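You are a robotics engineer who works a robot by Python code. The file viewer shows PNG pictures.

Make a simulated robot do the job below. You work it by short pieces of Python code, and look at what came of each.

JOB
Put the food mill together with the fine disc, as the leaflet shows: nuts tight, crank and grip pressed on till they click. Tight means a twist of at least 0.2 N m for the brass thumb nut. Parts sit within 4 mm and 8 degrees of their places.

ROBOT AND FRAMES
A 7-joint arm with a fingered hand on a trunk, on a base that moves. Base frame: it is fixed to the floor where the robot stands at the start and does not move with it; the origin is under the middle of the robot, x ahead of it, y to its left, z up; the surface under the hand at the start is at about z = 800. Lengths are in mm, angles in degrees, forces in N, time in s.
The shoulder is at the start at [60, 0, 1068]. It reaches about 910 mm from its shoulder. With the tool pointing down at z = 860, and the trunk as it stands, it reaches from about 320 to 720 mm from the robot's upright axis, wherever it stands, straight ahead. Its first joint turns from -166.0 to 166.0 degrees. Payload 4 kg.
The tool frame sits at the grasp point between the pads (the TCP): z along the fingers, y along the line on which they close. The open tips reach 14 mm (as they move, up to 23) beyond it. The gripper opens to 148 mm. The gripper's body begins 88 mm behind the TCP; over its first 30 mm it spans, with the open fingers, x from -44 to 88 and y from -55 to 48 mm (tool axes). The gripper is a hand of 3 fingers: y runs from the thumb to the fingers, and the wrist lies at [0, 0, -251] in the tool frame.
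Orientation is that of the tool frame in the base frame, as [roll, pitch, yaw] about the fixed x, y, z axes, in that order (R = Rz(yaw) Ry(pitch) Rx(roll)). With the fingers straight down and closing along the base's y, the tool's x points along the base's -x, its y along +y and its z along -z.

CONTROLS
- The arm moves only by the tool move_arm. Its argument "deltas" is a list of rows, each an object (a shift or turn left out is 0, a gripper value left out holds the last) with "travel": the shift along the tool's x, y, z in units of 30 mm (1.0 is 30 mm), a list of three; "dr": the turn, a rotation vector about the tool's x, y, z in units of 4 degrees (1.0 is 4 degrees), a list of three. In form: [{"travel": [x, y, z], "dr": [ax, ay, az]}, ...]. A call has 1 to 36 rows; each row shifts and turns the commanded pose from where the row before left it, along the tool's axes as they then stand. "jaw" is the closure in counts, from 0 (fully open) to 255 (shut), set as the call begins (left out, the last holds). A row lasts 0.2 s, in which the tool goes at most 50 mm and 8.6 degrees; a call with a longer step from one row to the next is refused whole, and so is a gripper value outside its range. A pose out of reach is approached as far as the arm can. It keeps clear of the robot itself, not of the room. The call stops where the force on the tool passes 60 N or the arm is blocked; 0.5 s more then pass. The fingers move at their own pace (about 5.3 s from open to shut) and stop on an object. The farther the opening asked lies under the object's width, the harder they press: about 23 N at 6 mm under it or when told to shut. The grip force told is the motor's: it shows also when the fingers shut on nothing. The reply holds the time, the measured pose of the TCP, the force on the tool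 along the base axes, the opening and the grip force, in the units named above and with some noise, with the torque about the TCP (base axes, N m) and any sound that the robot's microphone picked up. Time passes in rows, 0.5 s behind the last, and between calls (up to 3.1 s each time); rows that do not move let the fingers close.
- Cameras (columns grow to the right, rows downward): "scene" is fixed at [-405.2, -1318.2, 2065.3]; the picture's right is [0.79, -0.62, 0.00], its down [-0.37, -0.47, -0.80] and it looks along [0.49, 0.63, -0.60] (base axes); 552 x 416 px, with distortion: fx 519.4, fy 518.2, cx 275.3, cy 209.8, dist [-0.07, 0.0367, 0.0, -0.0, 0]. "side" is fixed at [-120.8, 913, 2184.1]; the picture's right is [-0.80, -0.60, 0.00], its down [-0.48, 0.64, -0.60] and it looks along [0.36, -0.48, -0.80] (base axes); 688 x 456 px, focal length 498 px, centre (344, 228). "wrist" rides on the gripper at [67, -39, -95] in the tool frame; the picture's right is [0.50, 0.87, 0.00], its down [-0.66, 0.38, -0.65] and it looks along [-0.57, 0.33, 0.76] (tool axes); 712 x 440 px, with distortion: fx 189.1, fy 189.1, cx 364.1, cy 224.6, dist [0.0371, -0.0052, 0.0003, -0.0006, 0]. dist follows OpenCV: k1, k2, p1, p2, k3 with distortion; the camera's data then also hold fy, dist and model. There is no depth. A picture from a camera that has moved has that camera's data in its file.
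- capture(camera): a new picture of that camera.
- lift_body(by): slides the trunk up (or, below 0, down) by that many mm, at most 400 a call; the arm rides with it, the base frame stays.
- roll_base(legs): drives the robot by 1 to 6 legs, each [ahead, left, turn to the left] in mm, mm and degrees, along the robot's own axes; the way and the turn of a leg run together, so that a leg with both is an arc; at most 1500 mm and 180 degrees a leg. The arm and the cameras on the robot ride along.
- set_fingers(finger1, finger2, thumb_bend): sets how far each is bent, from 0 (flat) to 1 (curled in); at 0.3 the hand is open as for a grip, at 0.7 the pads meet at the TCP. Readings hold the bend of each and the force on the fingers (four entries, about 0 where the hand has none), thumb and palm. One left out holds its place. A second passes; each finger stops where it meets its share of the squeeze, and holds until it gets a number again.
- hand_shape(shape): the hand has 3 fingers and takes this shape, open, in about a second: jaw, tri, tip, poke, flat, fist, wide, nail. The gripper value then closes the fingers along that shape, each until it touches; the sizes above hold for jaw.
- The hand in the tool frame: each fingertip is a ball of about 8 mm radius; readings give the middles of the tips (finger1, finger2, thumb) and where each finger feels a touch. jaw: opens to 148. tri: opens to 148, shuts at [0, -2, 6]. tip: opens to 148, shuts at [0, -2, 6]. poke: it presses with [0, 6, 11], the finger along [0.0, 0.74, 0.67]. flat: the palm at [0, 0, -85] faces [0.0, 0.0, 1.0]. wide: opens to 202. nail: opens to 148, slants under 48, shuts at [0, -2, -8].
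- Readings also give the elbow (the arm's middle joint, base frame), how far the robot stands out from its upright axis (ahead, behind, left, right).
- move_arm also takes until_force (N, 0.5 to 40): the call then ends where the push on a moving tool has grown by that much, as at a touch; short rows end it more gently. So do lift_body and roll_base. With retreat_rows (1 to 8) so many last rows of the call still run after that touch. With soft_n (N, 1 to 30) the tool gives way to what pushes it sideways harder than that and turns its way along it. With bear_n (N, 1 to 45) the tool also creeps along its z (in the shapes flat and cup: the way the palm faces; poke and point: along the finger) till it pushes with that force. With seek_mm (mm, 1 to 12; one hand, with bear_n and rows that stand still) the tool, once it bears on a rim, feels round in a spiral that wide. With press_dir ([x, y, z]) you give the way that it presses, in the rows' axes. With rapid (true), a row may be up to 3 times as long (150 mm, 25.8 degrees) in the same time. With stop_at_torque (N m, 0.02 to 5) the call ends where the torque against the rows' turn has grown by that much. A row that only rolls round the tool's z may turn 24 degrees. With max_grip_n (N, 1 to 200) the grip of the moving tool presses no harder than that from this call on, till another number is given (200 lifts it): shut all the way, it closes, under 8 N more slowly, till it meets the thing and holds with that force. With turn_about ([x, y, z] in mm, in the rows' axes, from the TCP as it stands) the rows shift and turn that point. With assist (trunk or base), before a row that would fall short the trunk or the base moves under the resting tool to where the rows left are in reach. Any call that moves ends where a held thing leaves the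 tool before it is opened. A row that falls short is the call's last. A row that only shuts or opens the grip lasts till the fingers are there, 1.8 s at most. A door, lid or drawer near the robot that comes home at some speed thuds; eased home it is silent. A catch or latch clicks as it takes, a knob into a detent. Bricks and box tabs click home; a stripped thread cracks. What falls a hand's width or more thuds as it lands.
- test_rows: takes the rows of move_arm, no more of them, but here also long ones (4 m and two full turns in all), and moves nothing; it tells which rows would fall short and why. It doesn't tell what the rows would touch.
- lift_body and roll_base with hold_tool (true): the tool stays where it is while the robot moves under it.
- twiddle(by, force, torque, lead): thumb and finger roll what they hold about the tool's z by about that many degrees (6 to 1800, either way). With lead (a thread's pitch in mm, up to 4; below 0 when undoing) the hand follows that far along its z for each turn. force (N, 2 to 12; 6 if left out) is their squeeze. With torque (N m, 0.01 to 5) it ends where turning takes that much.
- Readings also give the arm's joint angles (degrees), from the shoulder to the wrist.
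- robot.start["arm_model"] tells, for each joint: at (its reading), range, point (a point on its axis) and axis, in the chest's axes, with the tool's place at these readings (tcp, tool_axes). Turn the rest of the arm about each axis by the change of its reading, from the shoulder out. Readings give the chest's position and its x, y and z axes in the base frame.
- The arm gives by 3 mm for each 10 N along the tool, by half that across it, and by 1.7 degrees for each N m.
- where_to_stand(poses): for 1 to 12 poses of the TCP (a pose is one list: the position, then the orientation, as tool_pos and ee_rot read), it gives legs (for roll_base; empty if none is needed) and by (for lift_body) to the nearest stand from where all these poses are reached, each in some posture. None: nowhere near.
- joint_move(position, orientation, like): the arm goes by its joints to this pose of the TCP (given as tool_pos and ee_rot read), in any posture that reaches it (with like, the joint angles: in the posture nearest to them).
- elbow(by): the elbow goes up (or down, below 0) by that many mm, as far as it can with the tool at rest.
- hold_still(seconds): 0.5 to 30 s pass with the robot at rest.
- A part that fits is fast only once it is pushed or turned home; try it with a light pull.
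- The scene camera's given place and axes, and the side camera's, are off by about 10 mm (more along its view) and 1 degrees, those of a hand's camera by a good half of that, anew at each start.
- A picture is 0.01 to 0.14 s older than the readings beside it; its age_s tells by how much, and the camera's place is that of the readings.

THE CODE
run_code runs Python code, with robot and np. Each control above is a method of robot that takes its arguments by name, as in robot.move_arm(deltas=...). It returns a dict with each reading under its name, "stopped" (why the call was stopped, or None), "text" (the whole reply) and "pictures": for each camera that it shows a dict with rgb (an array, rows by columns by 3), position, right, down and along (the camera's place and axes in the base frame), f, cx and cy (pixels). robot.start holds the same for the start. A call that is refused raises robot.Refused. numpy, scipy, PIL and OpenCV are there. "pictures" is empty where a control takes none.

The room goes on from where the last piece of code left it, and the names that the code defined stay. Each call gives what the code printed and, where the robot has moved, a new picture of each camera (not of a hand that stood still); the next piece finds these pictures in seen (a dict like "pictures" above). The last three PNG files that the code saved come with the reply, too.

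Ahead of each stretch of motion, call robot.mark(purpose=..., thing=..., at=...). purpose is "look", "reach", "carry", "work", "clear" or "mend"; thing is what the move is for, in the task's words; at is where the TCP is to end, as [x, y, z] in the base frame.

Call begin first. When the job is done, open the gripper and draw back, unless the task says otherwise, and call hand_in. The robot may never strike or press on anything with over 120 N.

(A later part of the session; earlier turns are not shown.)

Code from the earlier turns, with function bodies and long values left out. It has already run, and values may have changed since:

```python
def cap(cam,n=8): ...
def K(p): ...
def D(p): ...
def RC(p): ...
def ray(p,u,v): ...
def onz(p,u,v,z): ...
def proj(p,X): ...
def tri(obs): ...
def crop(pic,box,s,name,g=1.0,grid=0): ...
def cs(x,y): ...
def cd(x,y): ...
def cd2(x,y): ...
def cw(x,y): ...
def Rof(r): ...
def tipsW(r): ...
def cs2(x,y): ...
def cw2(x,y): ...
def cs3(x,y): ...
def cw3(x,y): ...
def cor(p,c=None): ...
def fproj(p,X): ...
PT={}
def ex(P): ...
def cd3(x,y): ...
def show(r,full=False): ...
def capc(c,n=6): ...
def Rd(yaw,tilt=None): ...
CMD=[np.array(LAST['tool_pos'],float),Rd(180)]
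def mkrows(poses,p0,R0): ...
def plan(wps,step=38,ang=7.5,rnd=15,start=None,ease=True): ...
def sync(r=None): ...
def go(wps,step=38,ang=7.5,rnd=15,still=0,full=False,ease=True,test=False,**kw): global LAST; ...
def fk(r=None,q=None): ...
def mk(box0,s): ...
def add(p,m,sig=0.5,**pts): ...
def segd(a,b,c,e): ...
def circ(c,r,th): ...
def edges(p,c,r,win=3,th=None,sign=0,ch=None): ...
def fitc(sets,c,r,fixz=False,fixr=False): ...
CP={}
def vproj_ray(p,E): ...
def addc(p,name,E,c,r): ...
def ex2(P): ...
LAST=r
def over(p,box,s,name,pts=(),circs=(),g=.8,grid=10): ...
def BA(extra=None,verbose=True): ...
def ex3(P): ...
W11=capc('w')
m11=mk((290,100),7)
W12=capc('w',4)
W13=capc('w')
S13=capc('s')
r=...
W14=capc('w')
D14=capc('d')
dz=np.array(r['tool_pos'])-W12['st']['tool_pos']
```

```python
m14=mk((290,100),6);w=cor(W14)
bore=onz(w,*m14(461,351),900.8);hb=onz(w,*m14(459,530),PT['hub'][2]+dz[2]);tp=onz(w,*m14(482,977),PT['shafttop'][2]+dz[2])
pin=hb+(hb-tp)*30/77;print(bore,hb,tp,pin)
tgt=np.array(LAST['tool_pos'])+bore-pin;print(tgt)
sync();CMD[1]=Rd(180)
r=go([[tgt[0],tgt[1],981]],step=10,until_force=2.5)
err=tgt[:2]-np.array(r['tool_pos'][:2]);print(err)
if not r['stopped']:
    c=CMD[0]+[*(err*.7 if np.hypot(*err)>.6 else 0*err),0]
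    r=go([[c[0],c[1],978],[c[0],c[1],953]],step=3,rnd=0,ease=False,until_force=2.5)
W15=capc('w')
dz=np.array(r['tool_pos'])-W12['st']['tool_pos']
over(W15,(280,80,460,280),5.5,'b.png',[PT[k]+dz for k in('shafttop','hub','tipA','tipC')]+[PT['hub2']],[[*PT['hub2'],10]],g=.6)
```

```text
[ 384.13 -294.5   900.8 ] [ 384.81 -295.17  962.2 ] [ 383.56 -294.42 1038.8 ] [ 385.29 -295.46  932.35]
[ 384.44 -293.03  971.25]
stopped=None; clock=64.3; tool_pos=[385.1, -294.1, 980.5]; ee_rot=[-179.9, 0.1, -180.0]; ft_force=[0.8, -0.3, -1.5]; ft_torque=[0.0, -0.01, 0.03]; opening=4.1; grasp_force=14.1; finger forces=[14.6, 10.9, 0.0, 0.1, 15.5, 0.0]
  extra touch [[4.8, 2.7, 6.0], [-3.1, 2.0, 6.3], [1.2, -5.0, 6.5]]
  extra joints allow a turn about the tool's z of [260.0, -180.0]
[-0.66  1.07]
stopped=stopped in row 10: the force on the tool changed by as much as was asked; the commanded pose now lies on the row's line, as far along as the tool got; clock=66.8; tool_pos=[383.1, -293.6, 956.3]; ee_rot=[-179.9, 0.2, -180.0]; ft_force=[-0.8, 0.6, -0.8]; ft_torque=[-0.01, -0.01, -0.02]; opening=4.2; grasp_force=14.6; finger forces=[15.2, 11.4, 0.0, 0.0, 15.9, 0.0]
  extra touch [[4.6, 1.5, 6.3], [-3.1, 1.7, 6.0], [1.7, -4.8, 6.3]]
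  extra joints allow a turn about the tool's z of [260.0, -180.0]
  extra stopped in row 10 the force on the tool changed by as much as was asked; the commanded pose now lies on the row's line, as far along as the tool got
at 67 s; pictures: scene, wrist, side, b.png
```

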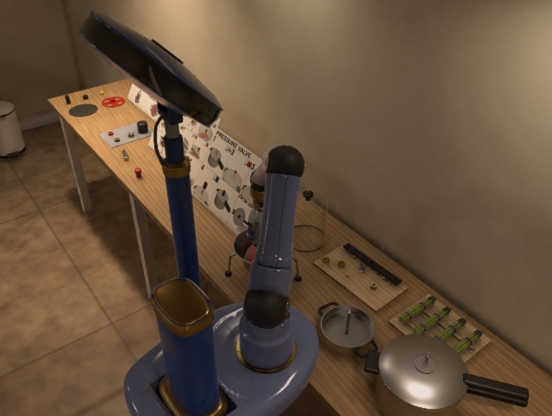

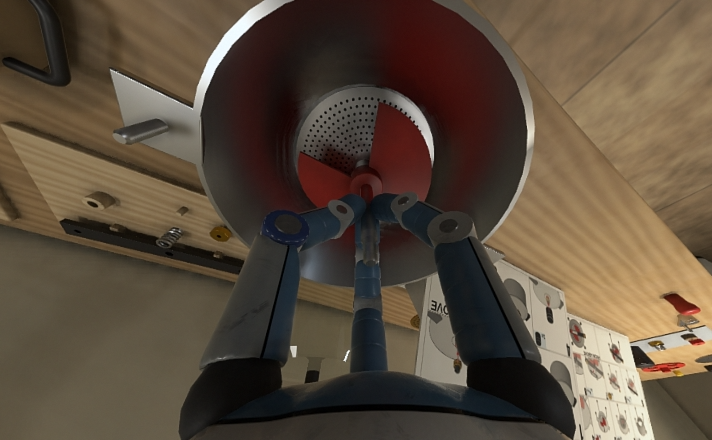

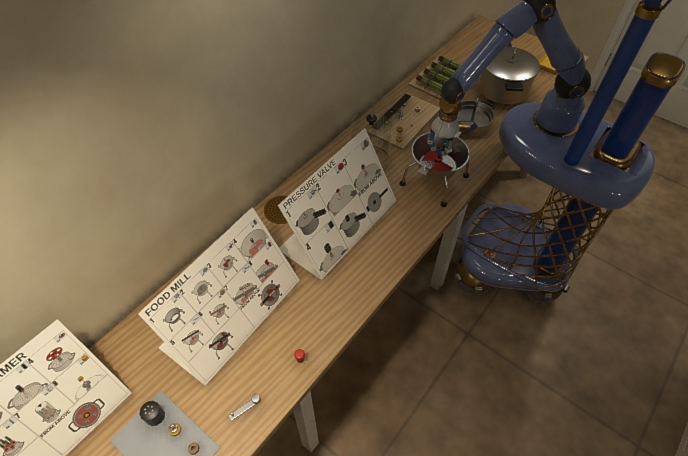

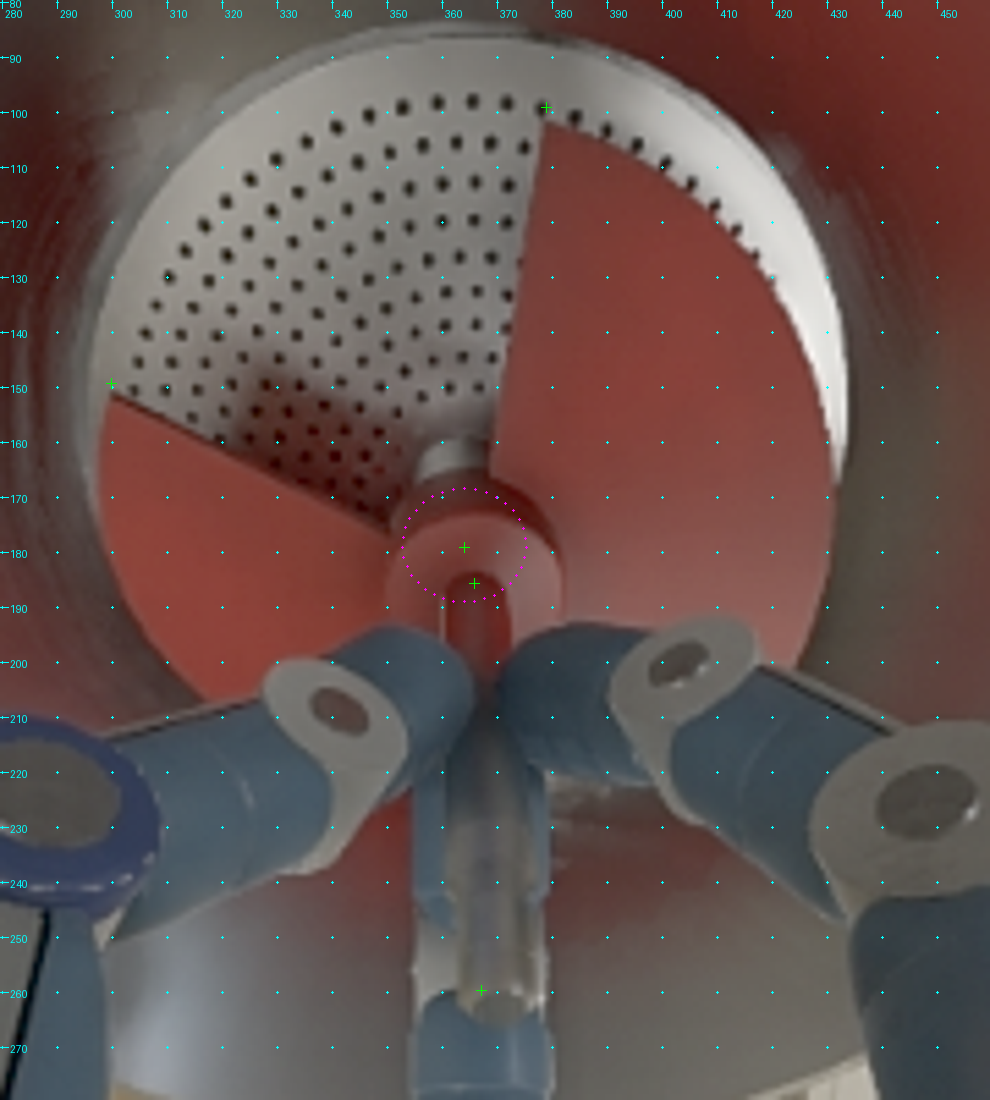

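```python
robot.mark(purpose='clear',thing='paddle',at=[384,-294.5,1035])
r=go([],still=2,jaw=206)
r=go([([384,-294.5,1035],Rd(180))],step=26)
W16=capc('w')
dzp=np.array([384.6,-294.6,915.8])-PT['hub']
over(W16,(290,80,440,230),7,'a.png',[PT[k]+dzp for k in('shafttop','hub','tipA','tipB','tipC','tipD')],g=.6)
over(W15,(40,110,260,280),6,'b.png',[PT[k] for k in('studRtop','spring','nut2','brM','brR')],g=.6)
over(W14,(90,60,280,260),6,'c.png',[PT[k] for k in('studRtop','spring','nut2','brM','brR')],g=.6)
```

```text
stopped=None; clock=68.4; tool_pos=[383.1, -293.4, 956.1]; ee_rot=[-179.9, 0.2, -180.0]; ft_force=[-0.3, -0.9, -0.9]; ft_torque=[0.01, 0.0, -0.02]; opening=27.9; grasp_force=0.1; finger forces=[0.0, 0.0, 0.1, 0.0, 0.1, 0.0]
  extra mean force [-0.27, 0.11, 0.27]
  extra joints allow a turn about the tool's z of [260.0, -180.0]
stopped=None; clock=69.8; tool_pos=[384.7, -293.2, 1035.6]; ee_rot=[180.0, 0.2, -180.0]; ft_force=[0.6, 1.0, -0.7]; ft_torque=[0.0, 0.02, -0.01]; opening=27.9; grasp_force=0.0; finger forces=[0.0, 0.1, 0.1, 0.0, 0.0, 0.1]
  extra joints allow a turn about the tool's z of [260.0, -180.0]
at 70 s; pictures: scene, wrist, side, a.png, b.png, c.png
```

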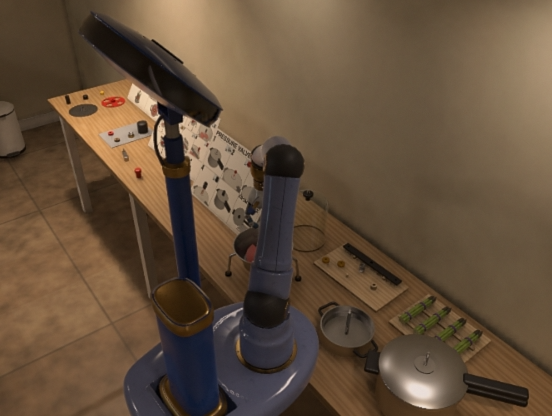

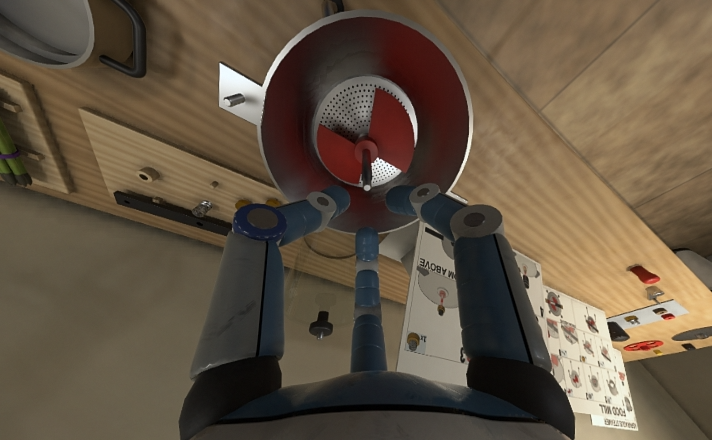

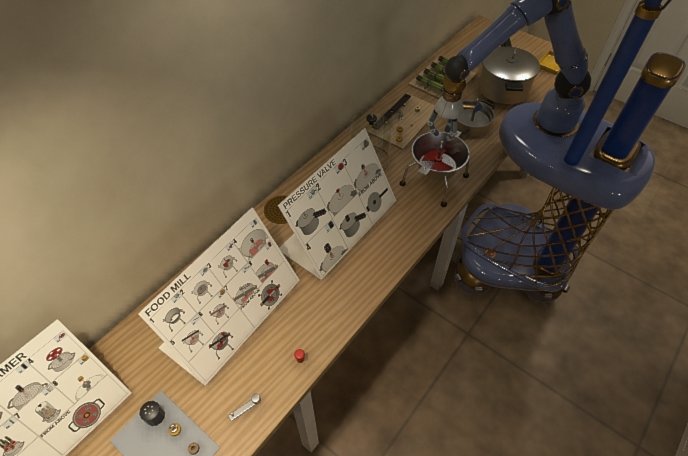

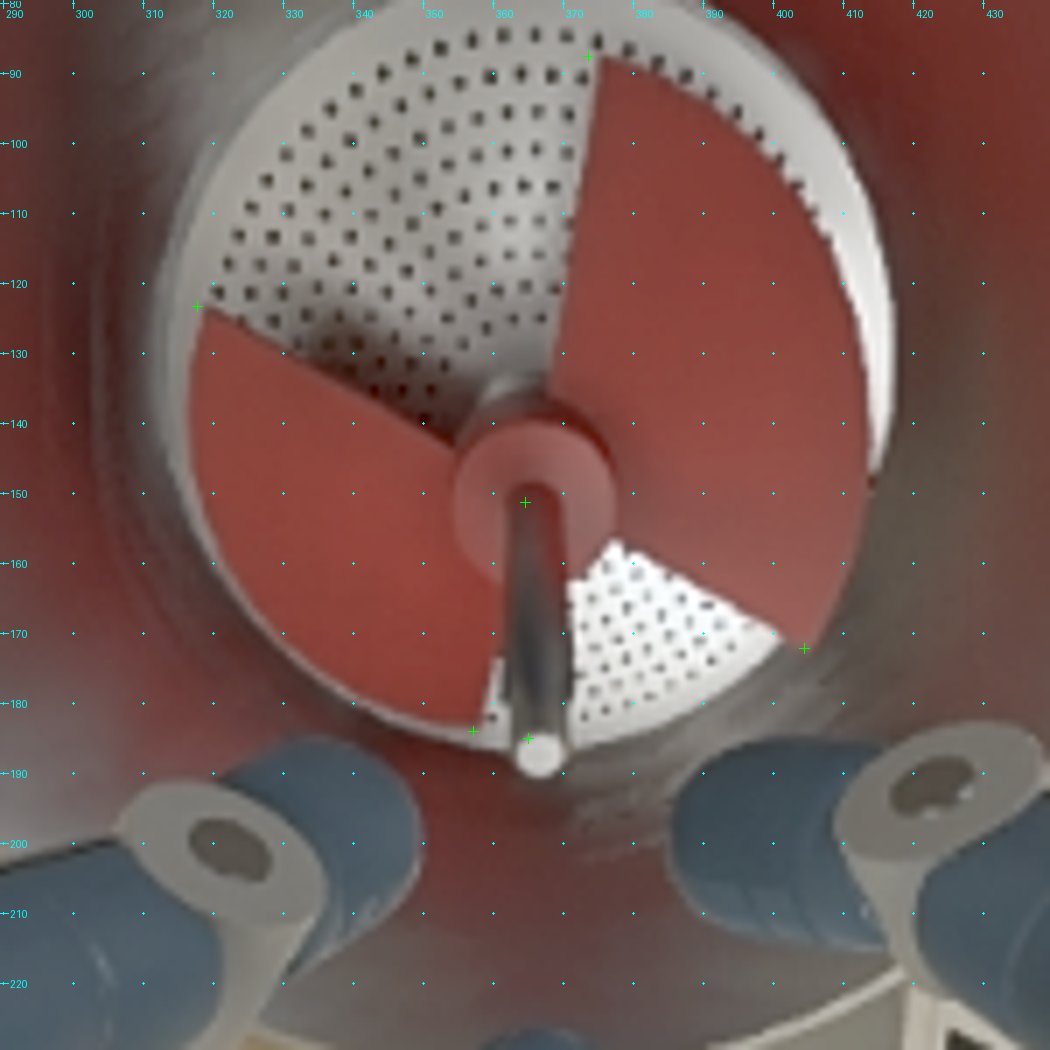

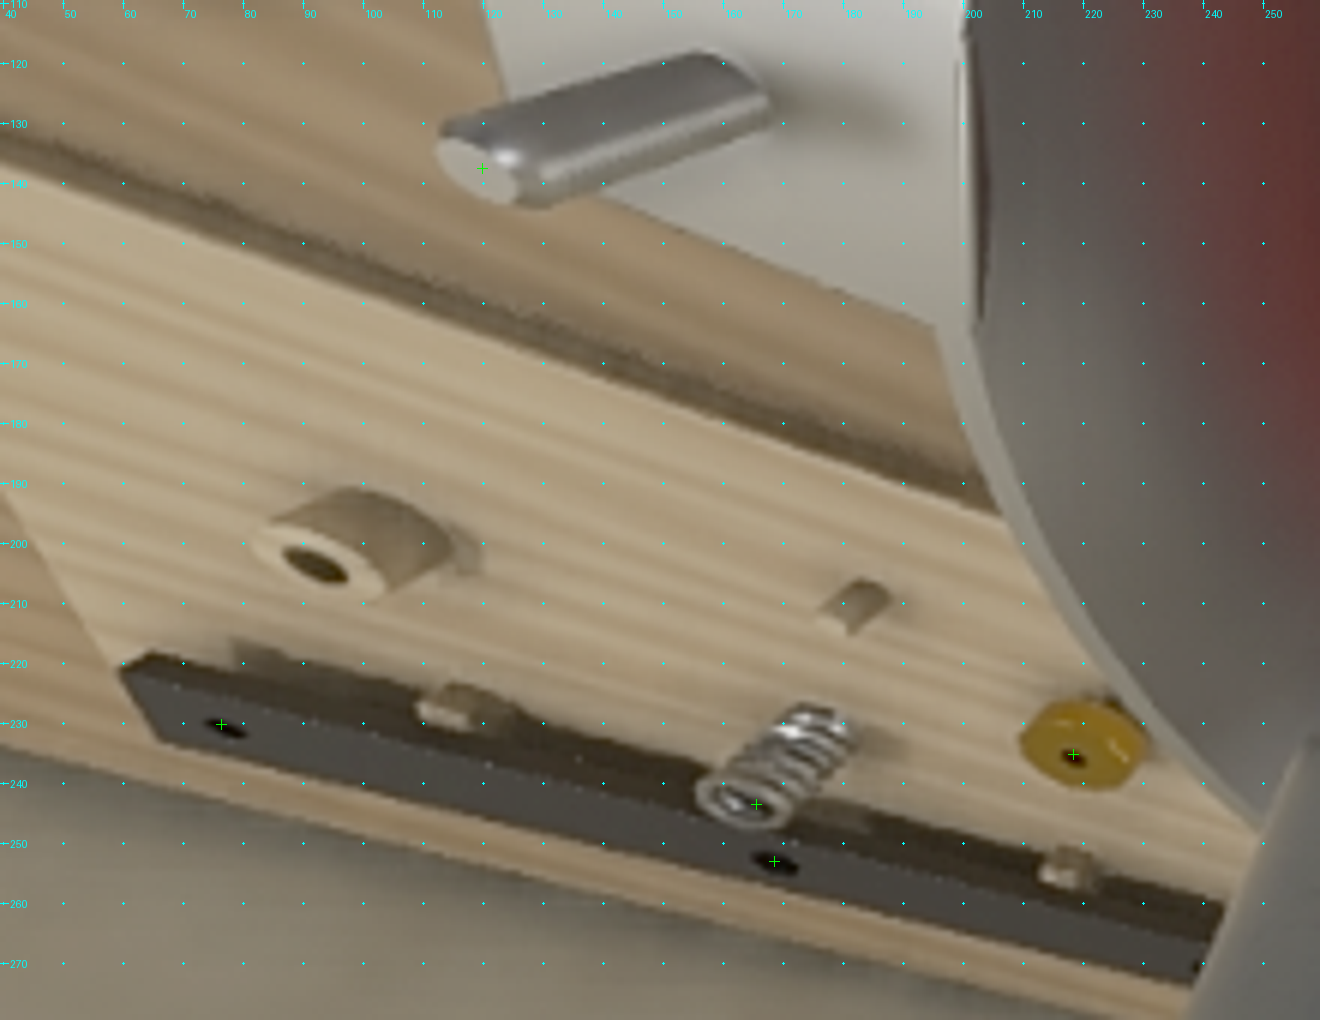

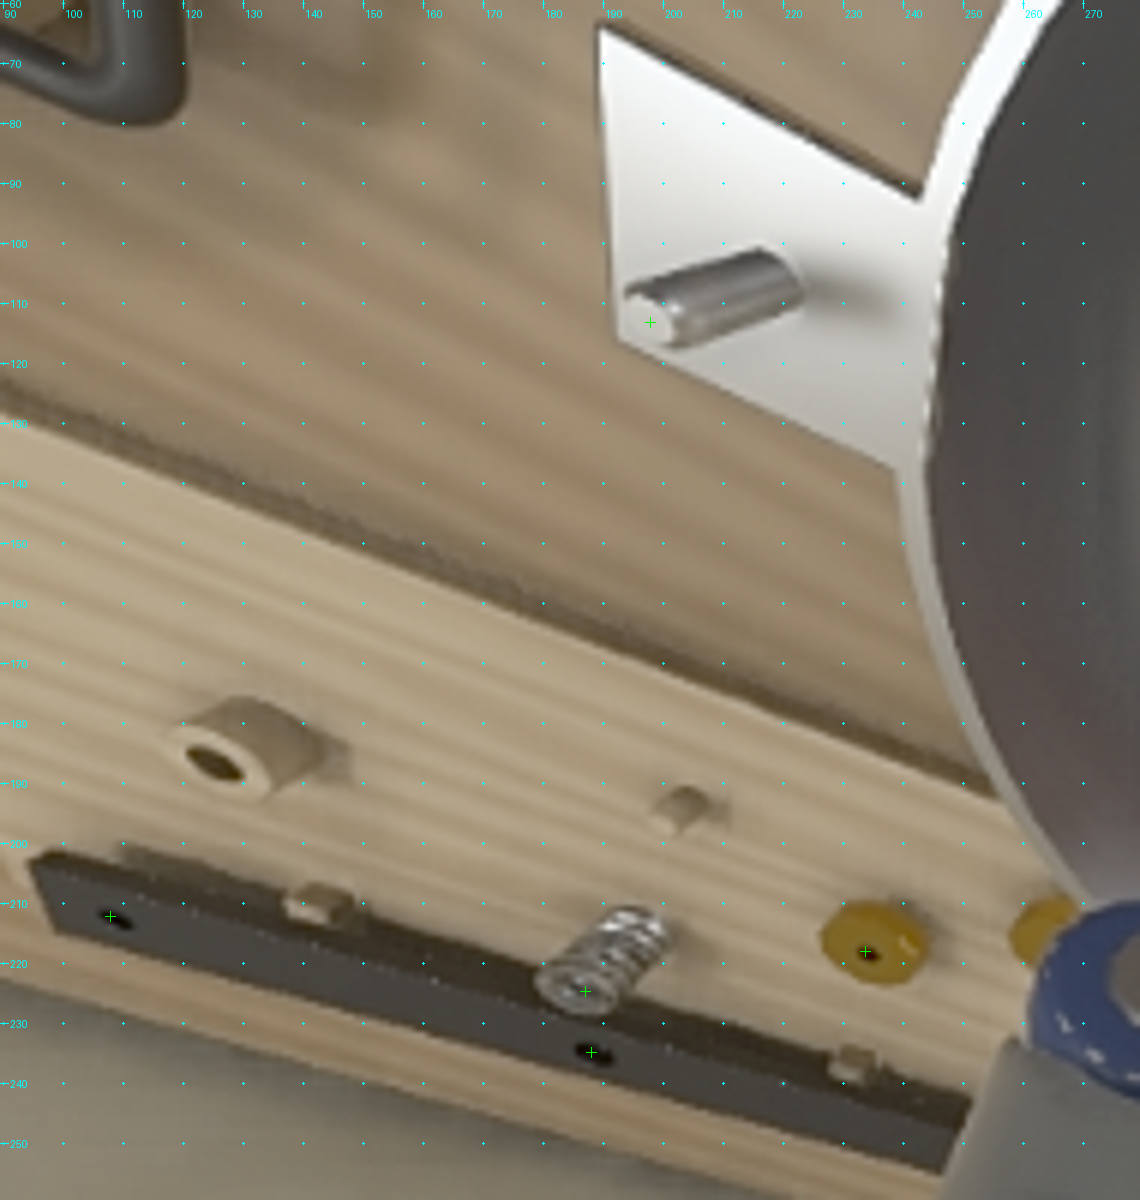

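```python
m15=mk((40,110),6);m14c=mk((90,60),6);m16=mk((290,80),7)
add(W15,m15,studRtop=(477,172),spring=(742,801),nut2=(1073,757),brM=(775,863),brR=(226,728),sock=(315,566))
add(W14,m14c,studRtop=(646,321),spring=(574,989),nut2=(867,953),brM=(594,1054),brR=(116,919),sock=(214,764),earRa=(599,27),earRb=(617,338))
add(W14,m14,hub2=(461,351))
for p in (W14,W15,W16):
    e=edges(p,CP['rim'][:3],CP['rim'][3],win=3,sign=-1,th=np.r_[115:255:6,290:310:6]);addc(p,'rim',e,[0,0,0],0)
BA(ex3,['studLtop','studRtop','nut1','nut2','brM','brL','brR','shafttop','hub','hub2','sock','spring','boardNL'])
print('shaft now',onz(cor(W16),*m16(539,756),PT['shafttop'][2]+69),onz(cor(W16),*m16(535,504),916))
sp=PT['spring']
robot.mark(purpose='reach',thing='spring',at=[sp[0],sp[1],840])
sync();CMD[1]=Rd(180)
r=go([[470,-365,1035],[sp[0]-10,sp[1]+6,950],[sp[0],sp[1],872]],step=36,rnd=25)
W17=capc('w')
over(W17,(310,140,430,250),9,'a.png',[PT[k] for k in('spring','brM')]+[[sp[0],sp[1],811]],g=.6)
crop(W17,(200,60,560,320),4,'b.png',.6,20)
```

```text
s [  3.77  -0.56 -13.49   0.08  -1.01   0.38]
d [-1.83  0.09 12.44 -0.11  0.17 -0.03]
w [-1.69  0.32 -3.14  0.28 -0.33 -0.02]
boardNL [ 564.8 -356.2  810.3] s0.2 d0.1 w0.8 w0.5 w0.1
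brL [ 710.1 -385.5  830.2] s0.2 w1.0 w0.3 w0.3
brM [ 712.8 -497.4  830.4] s0.3 d0.6 w0.2 w0.2 w0.3 w0.2 w0.2
brR [ 715.3 -609.2  830.4] s0.2 d0.2 w0.1 w0.5 w0.2 w0.1 w0.3 w0.2
hub [ 638.2 -578.2  847. ] s0.3 d0.9 w0.4 w0.2
hub2 [ 384.8 -294.8  900.8] w0.3 s0.1 w0.5 w0.1 w0.2
nut1 [ 599.6 -382.3  825.8] s0.2 d0.2 w0.6 w0.6 w0.3 w0.2 w0.1
nut2 [ 629.9 -430.6  825.8] s0.4 d0.2 w0.1 w0.1 w0.2 w0.2 w0.1 w0.2 w0.2
shafttop [ 638.2 -578.4  923.8] s0.5 d0.1 w0.6 w0.5 w0.3 w0.3 w0.5
sock [ 638.7 -577.   830.4] w0.0 w0.0
spring [ 668.9 -495.   841.9] s0.6 d1.0 w0.4 w0.5 w0.2
studLtop [ 381.1 -184.   970.6] d0.1 w0.6
studRtop [ 388.3 -407.9  970.7] d0.0 w0.8 w0.6 w0.4 w0.3 w0.0 w0.7
{'disc0': array([729.87, -51.69, 802.96,  64.3 ]), 'rim': array([ 384.89, -295.77,  949.65,  100.11]), 'hole': array([ 384.89, -295.83,  880.21,   57.93])}
[[ 0.34 -0.5  -0.17 -0.05 -0.13  0.03]
 [ 0.18  0.16 -0.26  0.01 -0.01 -0.03]
 [ 0.22 -0.28  0.42  0.01  0.02  0.07]
 [-0.3   0.09 -0.16 -0.03 -0.   -0.03]
 [-0.51  0.15  0.2   0.    0.04 -0.05]
 [-0.73  0.07  0.3   0.01  0.08  0.03]]
shaft now [ 385.58 -292.53  992.8 ] [ 383.96 -293.17  916.  ]
stopped=None; clock=73.1; tool_pos=[670.8, -495.4, 874.1]; ee_rot=[-179.9, 0.1, -180.0]; ft_force=[0.5, 0.6, -0.1]; ft_torque=[-0.01, 0.04, 0.01]; opening=27.9; grasp_force=0.1; finger forces=[0.0, 0.0, 0.0, 0.0, 0.0, 0.0]
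  extra joints allow a turn about the tool's z of [280.0, -130.0]
at 73 s; pictures: scene, wrist, side, a.png, b.png
```

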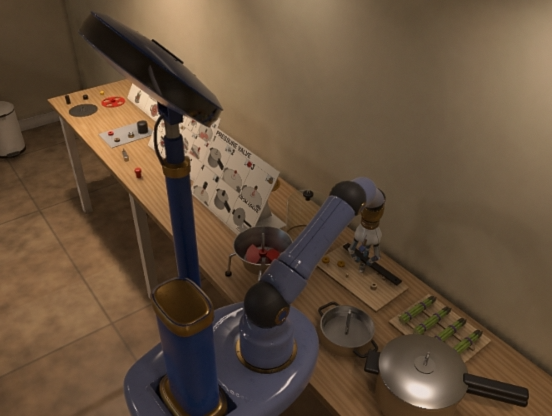

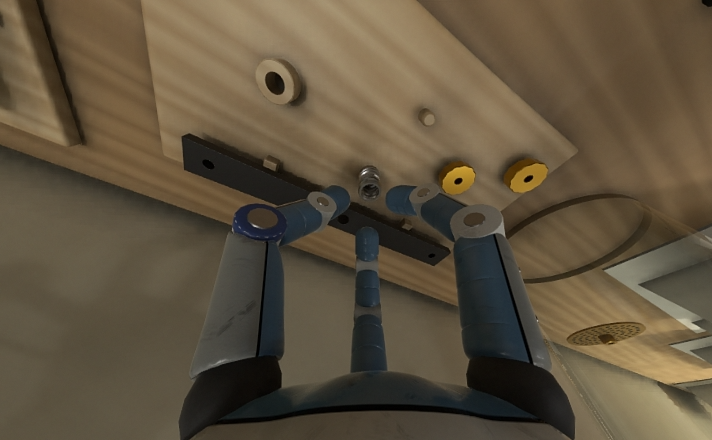

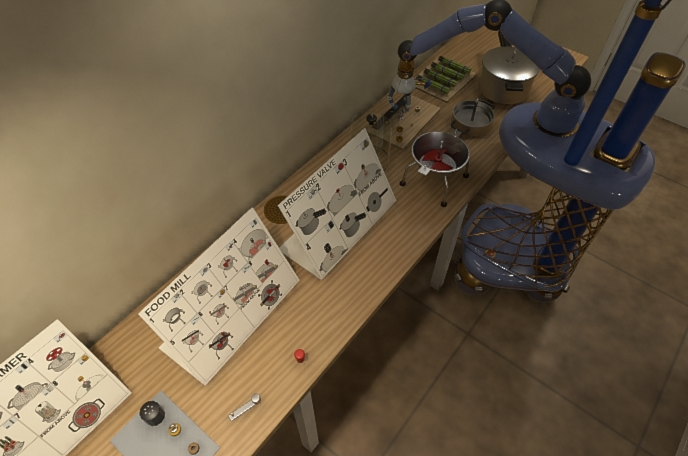

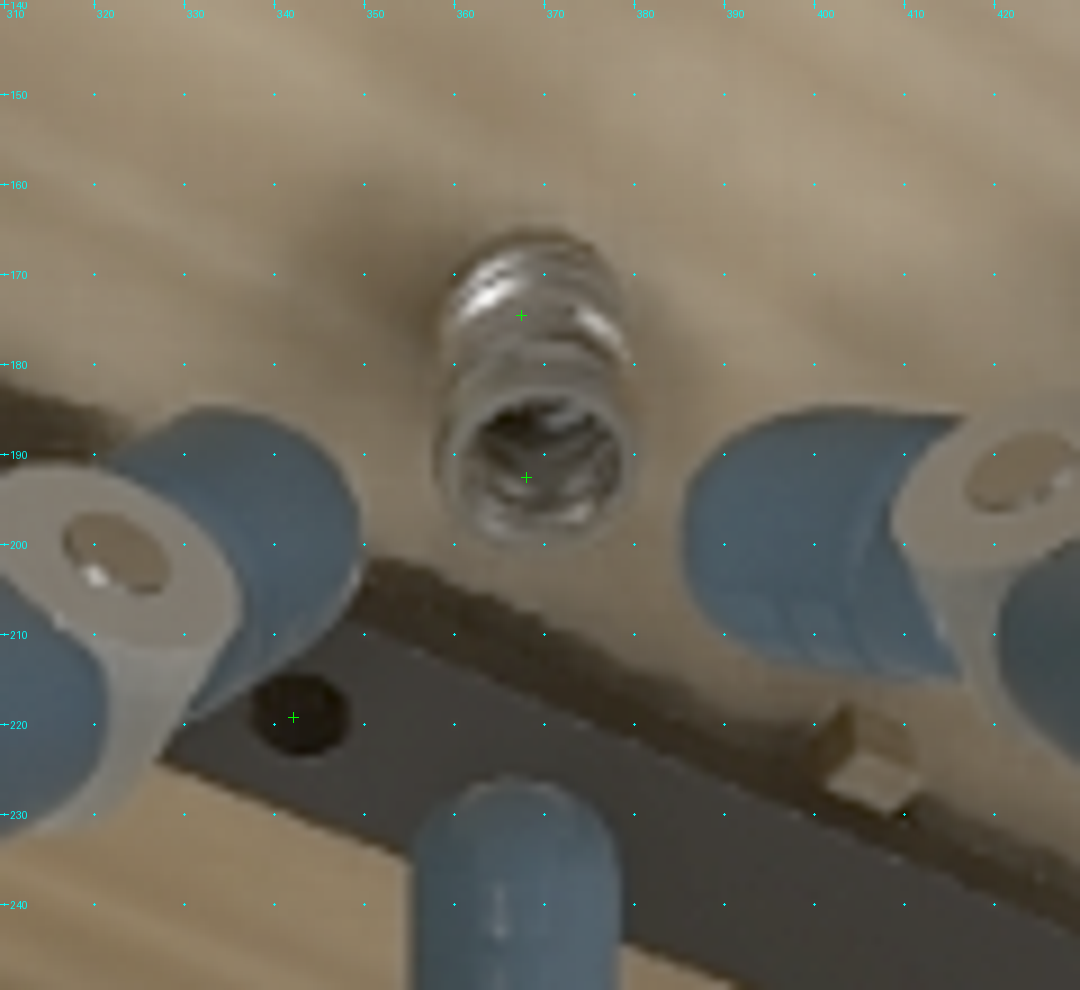

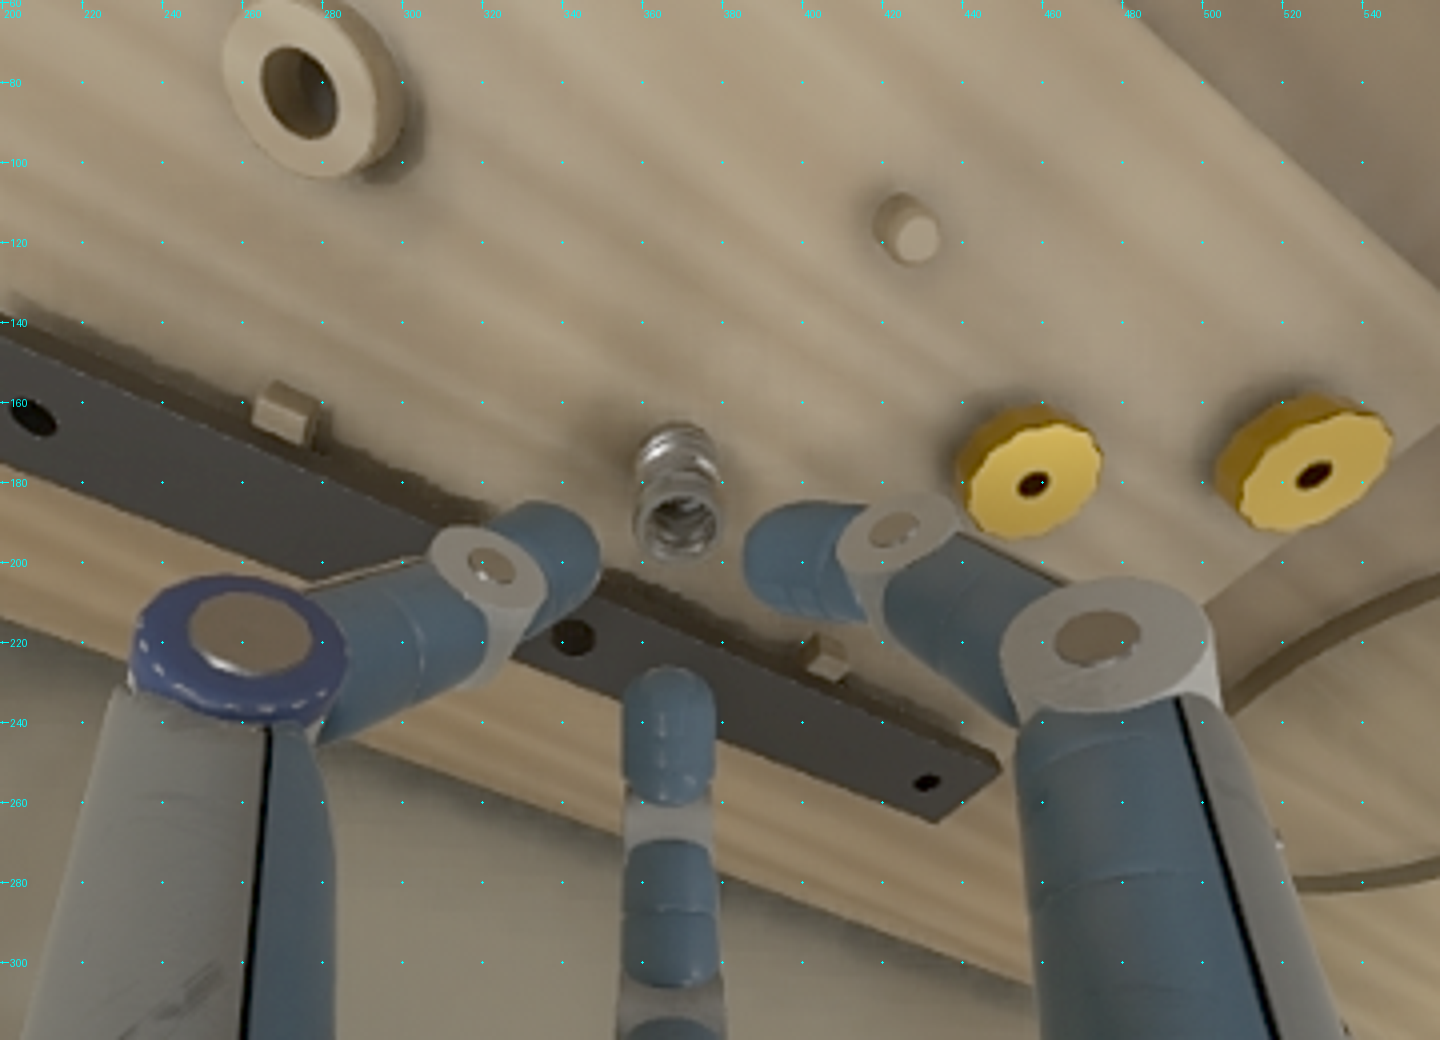

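```python
m17=mk((310,140),9);m17b=mk((200,60),4);w=cor(W17)
add(W17,m17,spring=(541,468),brM=(300,714))
add(W17,m17b,brR=(33,418),brL=(927,783),nut2=(1033,484),nut1=(1313,475),sock=(299,93))
sp=onz(w,*m17(541,468),841);print(sp,onz(w,*m17(536,311),811))
sync();CMD[1]=Rd(180)
r=go([[sp[0],sp[1],862],[sp[0],sp[1],839]],step=10,rnd=3,jaw=212,until_force=2.5)
err=sp[:2]-np.array(r['tool_pos'][:2]);print(err)
if not r['stopped'] and max(r['finger forces'])<.5:
    r=go([CMD[0]+[*err*.7,0]] if np.hypot(*err)>1 else [],still=4,jaw=255,max_grip_n=6,full=True)
W18=capc('w')
over(W18,(310,160,430,270),9,'a.png',[sp,[sp[0],sp[1],811]],g=.6)
```

```text
[ 667.88 -494.11  841.  ] [ 667.75 -493.94  811.  ]
stopped=None; clock=75.1; tool_pos=[669.7, -494.0, 838.7]; ee_rot=[-179.9, 0.1, -180.0]; ft_force=[0.5, 0.0, 0.0]; ft_torque=[0.05, -0.01, 0.01]; opening=25.1; grasp_force=0.0; finger forces=[0.1, 0.0, 0.2, 0.0, 0.0, 0.1]
  extra joints allow a turn about the tool's z of [280.0, -130.0]
[-1.82 -0.11]
stopped=None; clock=76.3; tool_pos=[666.8, -494.6, 838.1]; ee_rot=[-179.9, 0.1, -180.0]; ft_force=[-0.3, 0.4, 0.6]; ft_torque=[0.03, -0.01, -0.01]; opening=14.9; grasp_force=6.3; finger forces=[5.5, 5.1, 0.0, 0.0, 4.9, 0.0]; fingertips=[[13.3, 6.7, 4.9], [-13.2, 6.7, 6.5], [-0.1, -14.7, 5.1]]; joint angles=[-7.2, 59.9, 14.6, 74.5, -17.3, 47.6, -63.2]; elbow=[426.5, -602.0, 1281.0]; robot x, y, heading=[62.2, -650.9, 0.6]; chest position=[61.2, -653.1, 1143.9]; trunk travel left (down, up)=[-578.0, 12.0]; bend=[0.66, 0.67, 0.66]
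  extra mean force [-0.06, -0.07, 0.29]
  extra touch [[9.6, 5.3, 5.6], [-7.1, 4.7, 5.7], [2.8, -8.9, 5.8]]
  extra joints allow a turn about the tool's z of [280.0, -130.0]
at 76 s; pictures: scene, wrist, side, a.png
```

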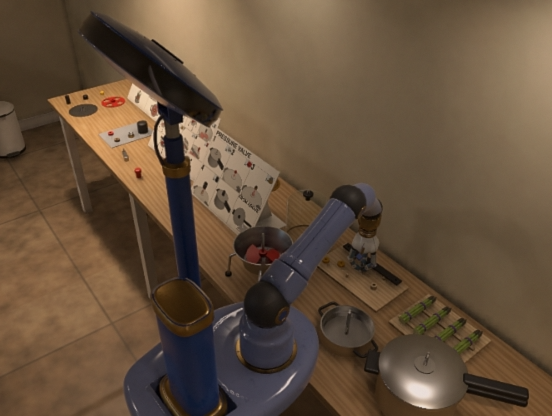

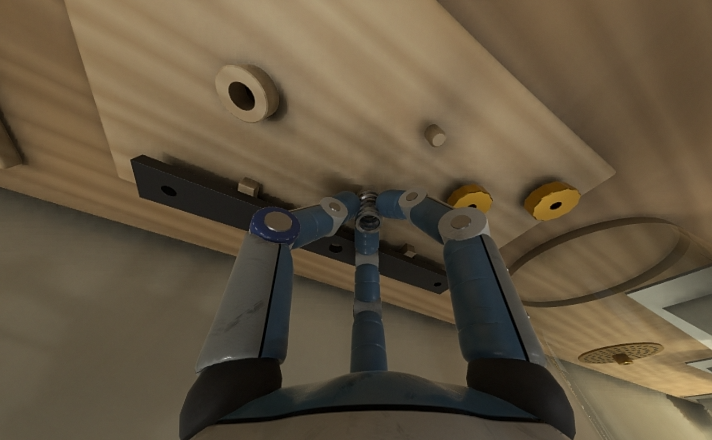

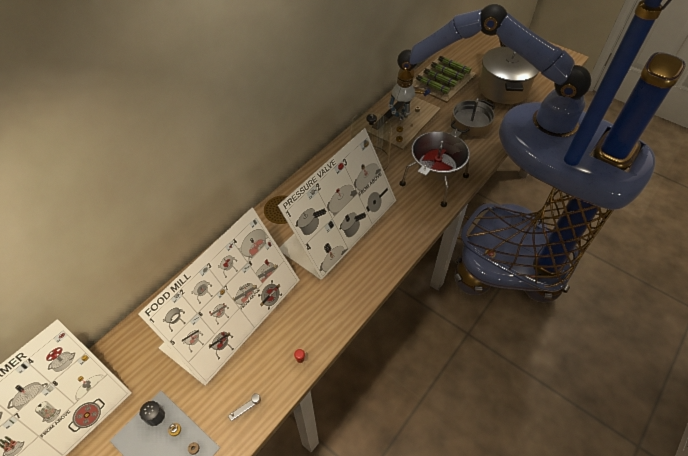

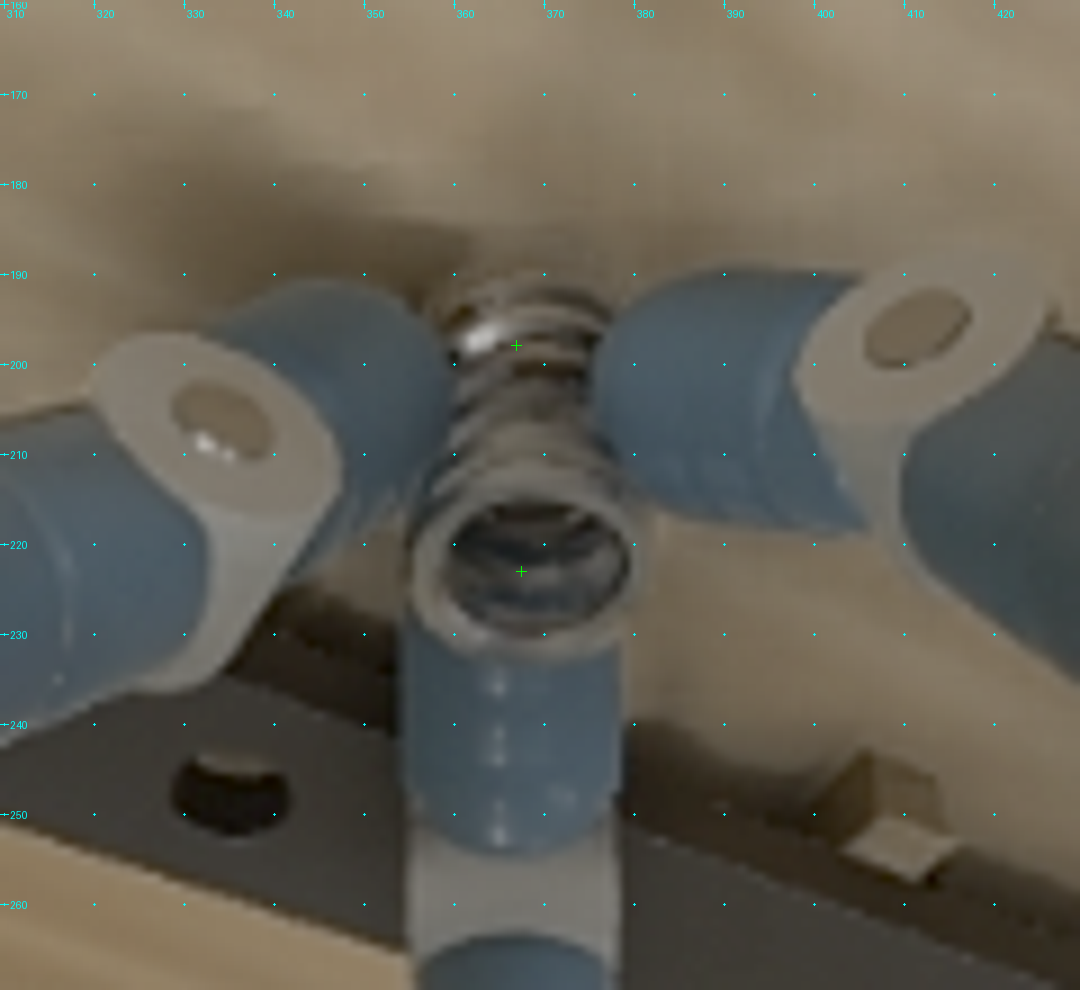

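```python
robot.mark(purpose='carry',thing='spring',at=[385,-293,945])
r=go([CMD[0]+[0,0,25]],step=10,jaw=255,max_grip_n=8)
if r['opening']>10 and not r['stopped']:
    r=go([[650,-485,1000],[480,-362,1062],[388,-295,1062],[385.3,-292.8,1032]],step=34,rnd=20)
W19=capc('w');D19=capc('d')
dz=np.array(r['tool_pos'])-W18['st']['tool_pos']
over(W19,(325,165,410,245),12,'a.png',[sp+dz,np.array([sp[0],sp[1],811])+dz,[385.6,-292.5,992.8],[384,-293.2,916]],g=.6)
crop(W18,(110,130,620,310),2.8,'b.png',.6,20)
```

```text
stopped=None; clock=77.3; tool_pos=[665.4, -495.4, 865.1]; ee_rot=[-179.9, 0.2, -180.0]; ft_force=[-0.6, -0.2, 0.3]; ft_torque=[0.02, 0.02, 0.01]; opening=15.1; grasp_force=8.1; finger forces=[7.7, 6.9, 0.0, 0.0, 6.5, 0.0]
  extra touch [[8.9, 5.3, 4.8], [-6.5, 5.4, 5.7], [2.2, -6.8, 5.4]]
  extra joints allow a turn about the tool's z of [280.0, -130.0]
stopped=None; clock=81.1; tool_pos=[382.7, -294.4, 1030.2]; ee_rot=[-179.9, 0.2, -180.0]; ft_force=[0.3, -0.6, -1.0]; ft_torque=[0.01, 0.02, -0.02]; opening=15.1; grasp_force=5.6; finger forces=[5.4, 4.6, 0.0, 0.1, 4.0, 0.0]
  extra touch [[9.3, 4.6, 5.6], [-6.2, 5.4, 6.4], [2.1, -8.9, 6.3]]
  extra joints allow a turn about the tool's z of [260.0, -180.0]
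at 81 s; pictures: scene, wrist, side, a.png, b.png
```

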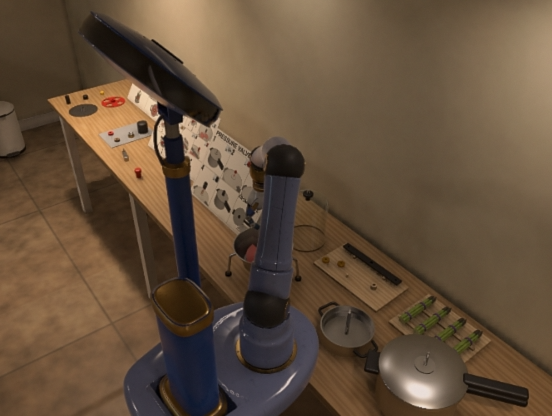

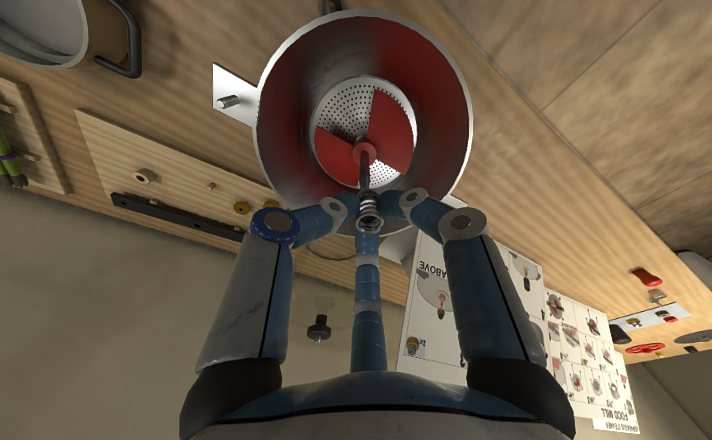

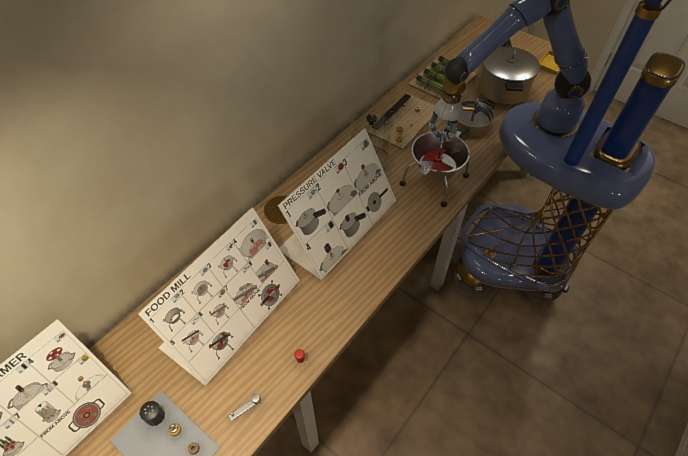

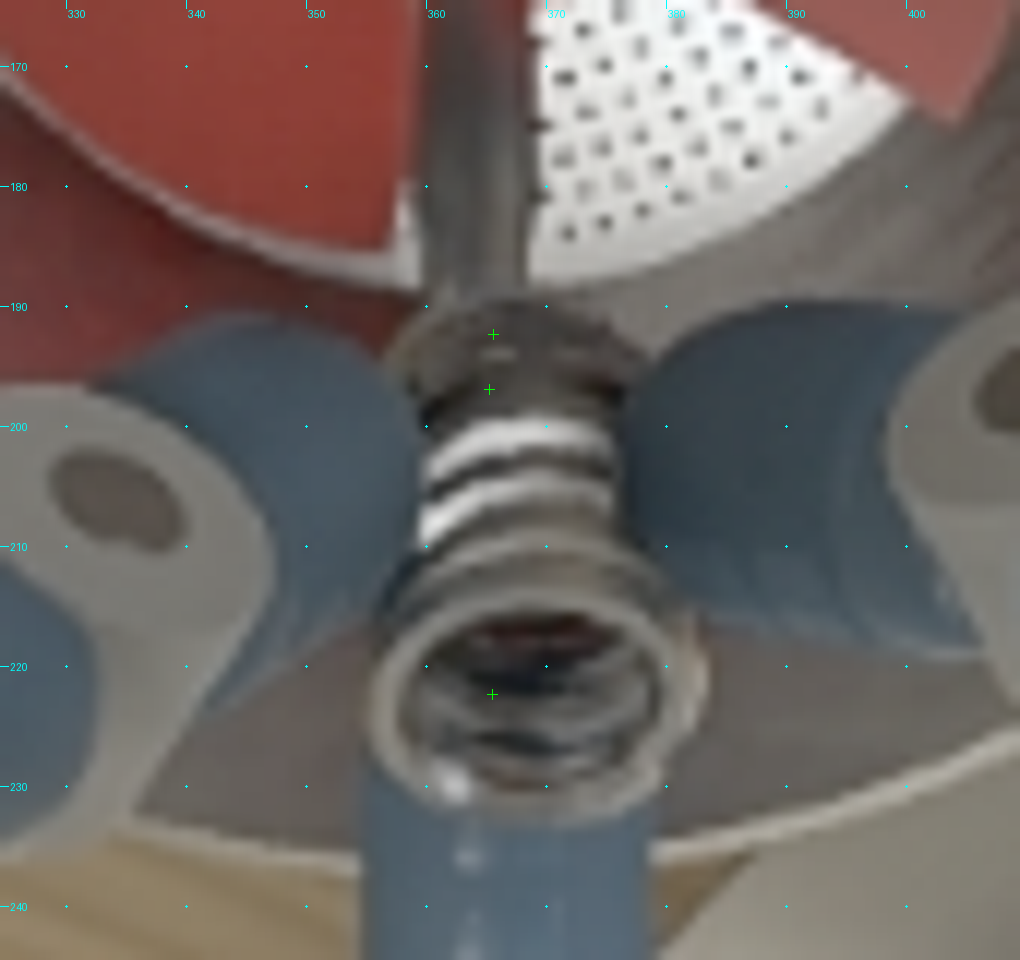

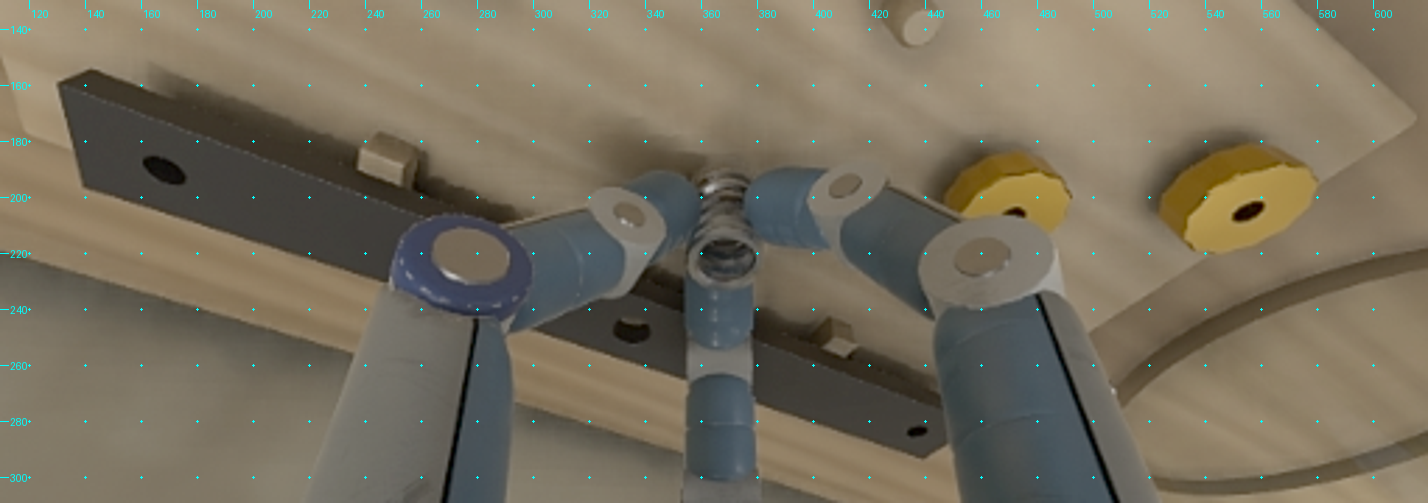

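```python
m19=mk((325,165),12);w=cor(W19)
def rimoff(p,th=np.r_[115:255:5,290:310:5]):
    e=edges(p,CP['rim'][:3],CP['rim'][3],win=3,sign=-1,th=th); x,m,n=fitc([(p,e)],CP['rim'][:3],CP['rim'][3],True,True); return x[:2]-CP['rim'][:2],m,n
print(rimoff(W16),rimoff(W19))
bot=onz(w,*m19(518,393),811+dz[2]);top=onz(w,*m19(533,702),841+dz[2]);sh=onz(w,*m19(477,334),992.8);print(bot,top,sh)
sh2=np.array([385.6,-292.5])+rimoff(W19)[0]-rimoff(W16)[0];print(sh2)
tg=np.array(LAST['tool_pos'][:2])+(sh[:2]+sh2)/2-bot[:2];print(tg)
sync();CMD[1]=Rd(180)
c=CMD[0][:2]+(tg-CMD[0][:2])*.8
r=go([[*c,1027],[*c,1024]],step=4,rnd=0,jaw=255,max_grip_n=9)
err=tg-np.array(r['tool_pos'][:2]);print(err)
W20=capc('w')
dz=np.array(r['tool_pos'])-W19['st']['tool_pos']
over(W20,(325,165,410,245),12,'a.png',[top+dz,bot+dz,[*sh2,992.8]],g=.6)
```

```text
(array([-0.86,  0.79]), 0.07916977121615787, 29) (array([ 0.45, -0.5 ]), 0.21707415174347489, 28)
[ 383.08 -292.21 1003.1 ] [ 383.1  -291.74 1033.1 ] [ 386.1  -293.49  992.8 ]
[ 386.91 -293.79]
[ 386.12 -295.83]
stopped=None; clock=81.8; tool_pos=[385.7, -293.4, 1023.6]; ee_rot=[-179.9, 0.1, -180.0]; ft_force=[-0.1, 0.4, -0.6]; ft_torque=[-0.01, 0.0, -0.01]; opening=14.1; grasp_force=6.3; finger forces=[6.2, 5.3, 0.0, 0.0, 4.7, 0.0]
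  extra touch [[9.3, 5.0, 5.8], [-6.3, 5.6, 6.5], [2.1, -9.1, 5.9]]
  extra joints allow a turn about the tool's z of [260.0, -180.0]
[ 0.42 -2.43]
at 82 s; pictures: scene, wrist, side, a.png
```

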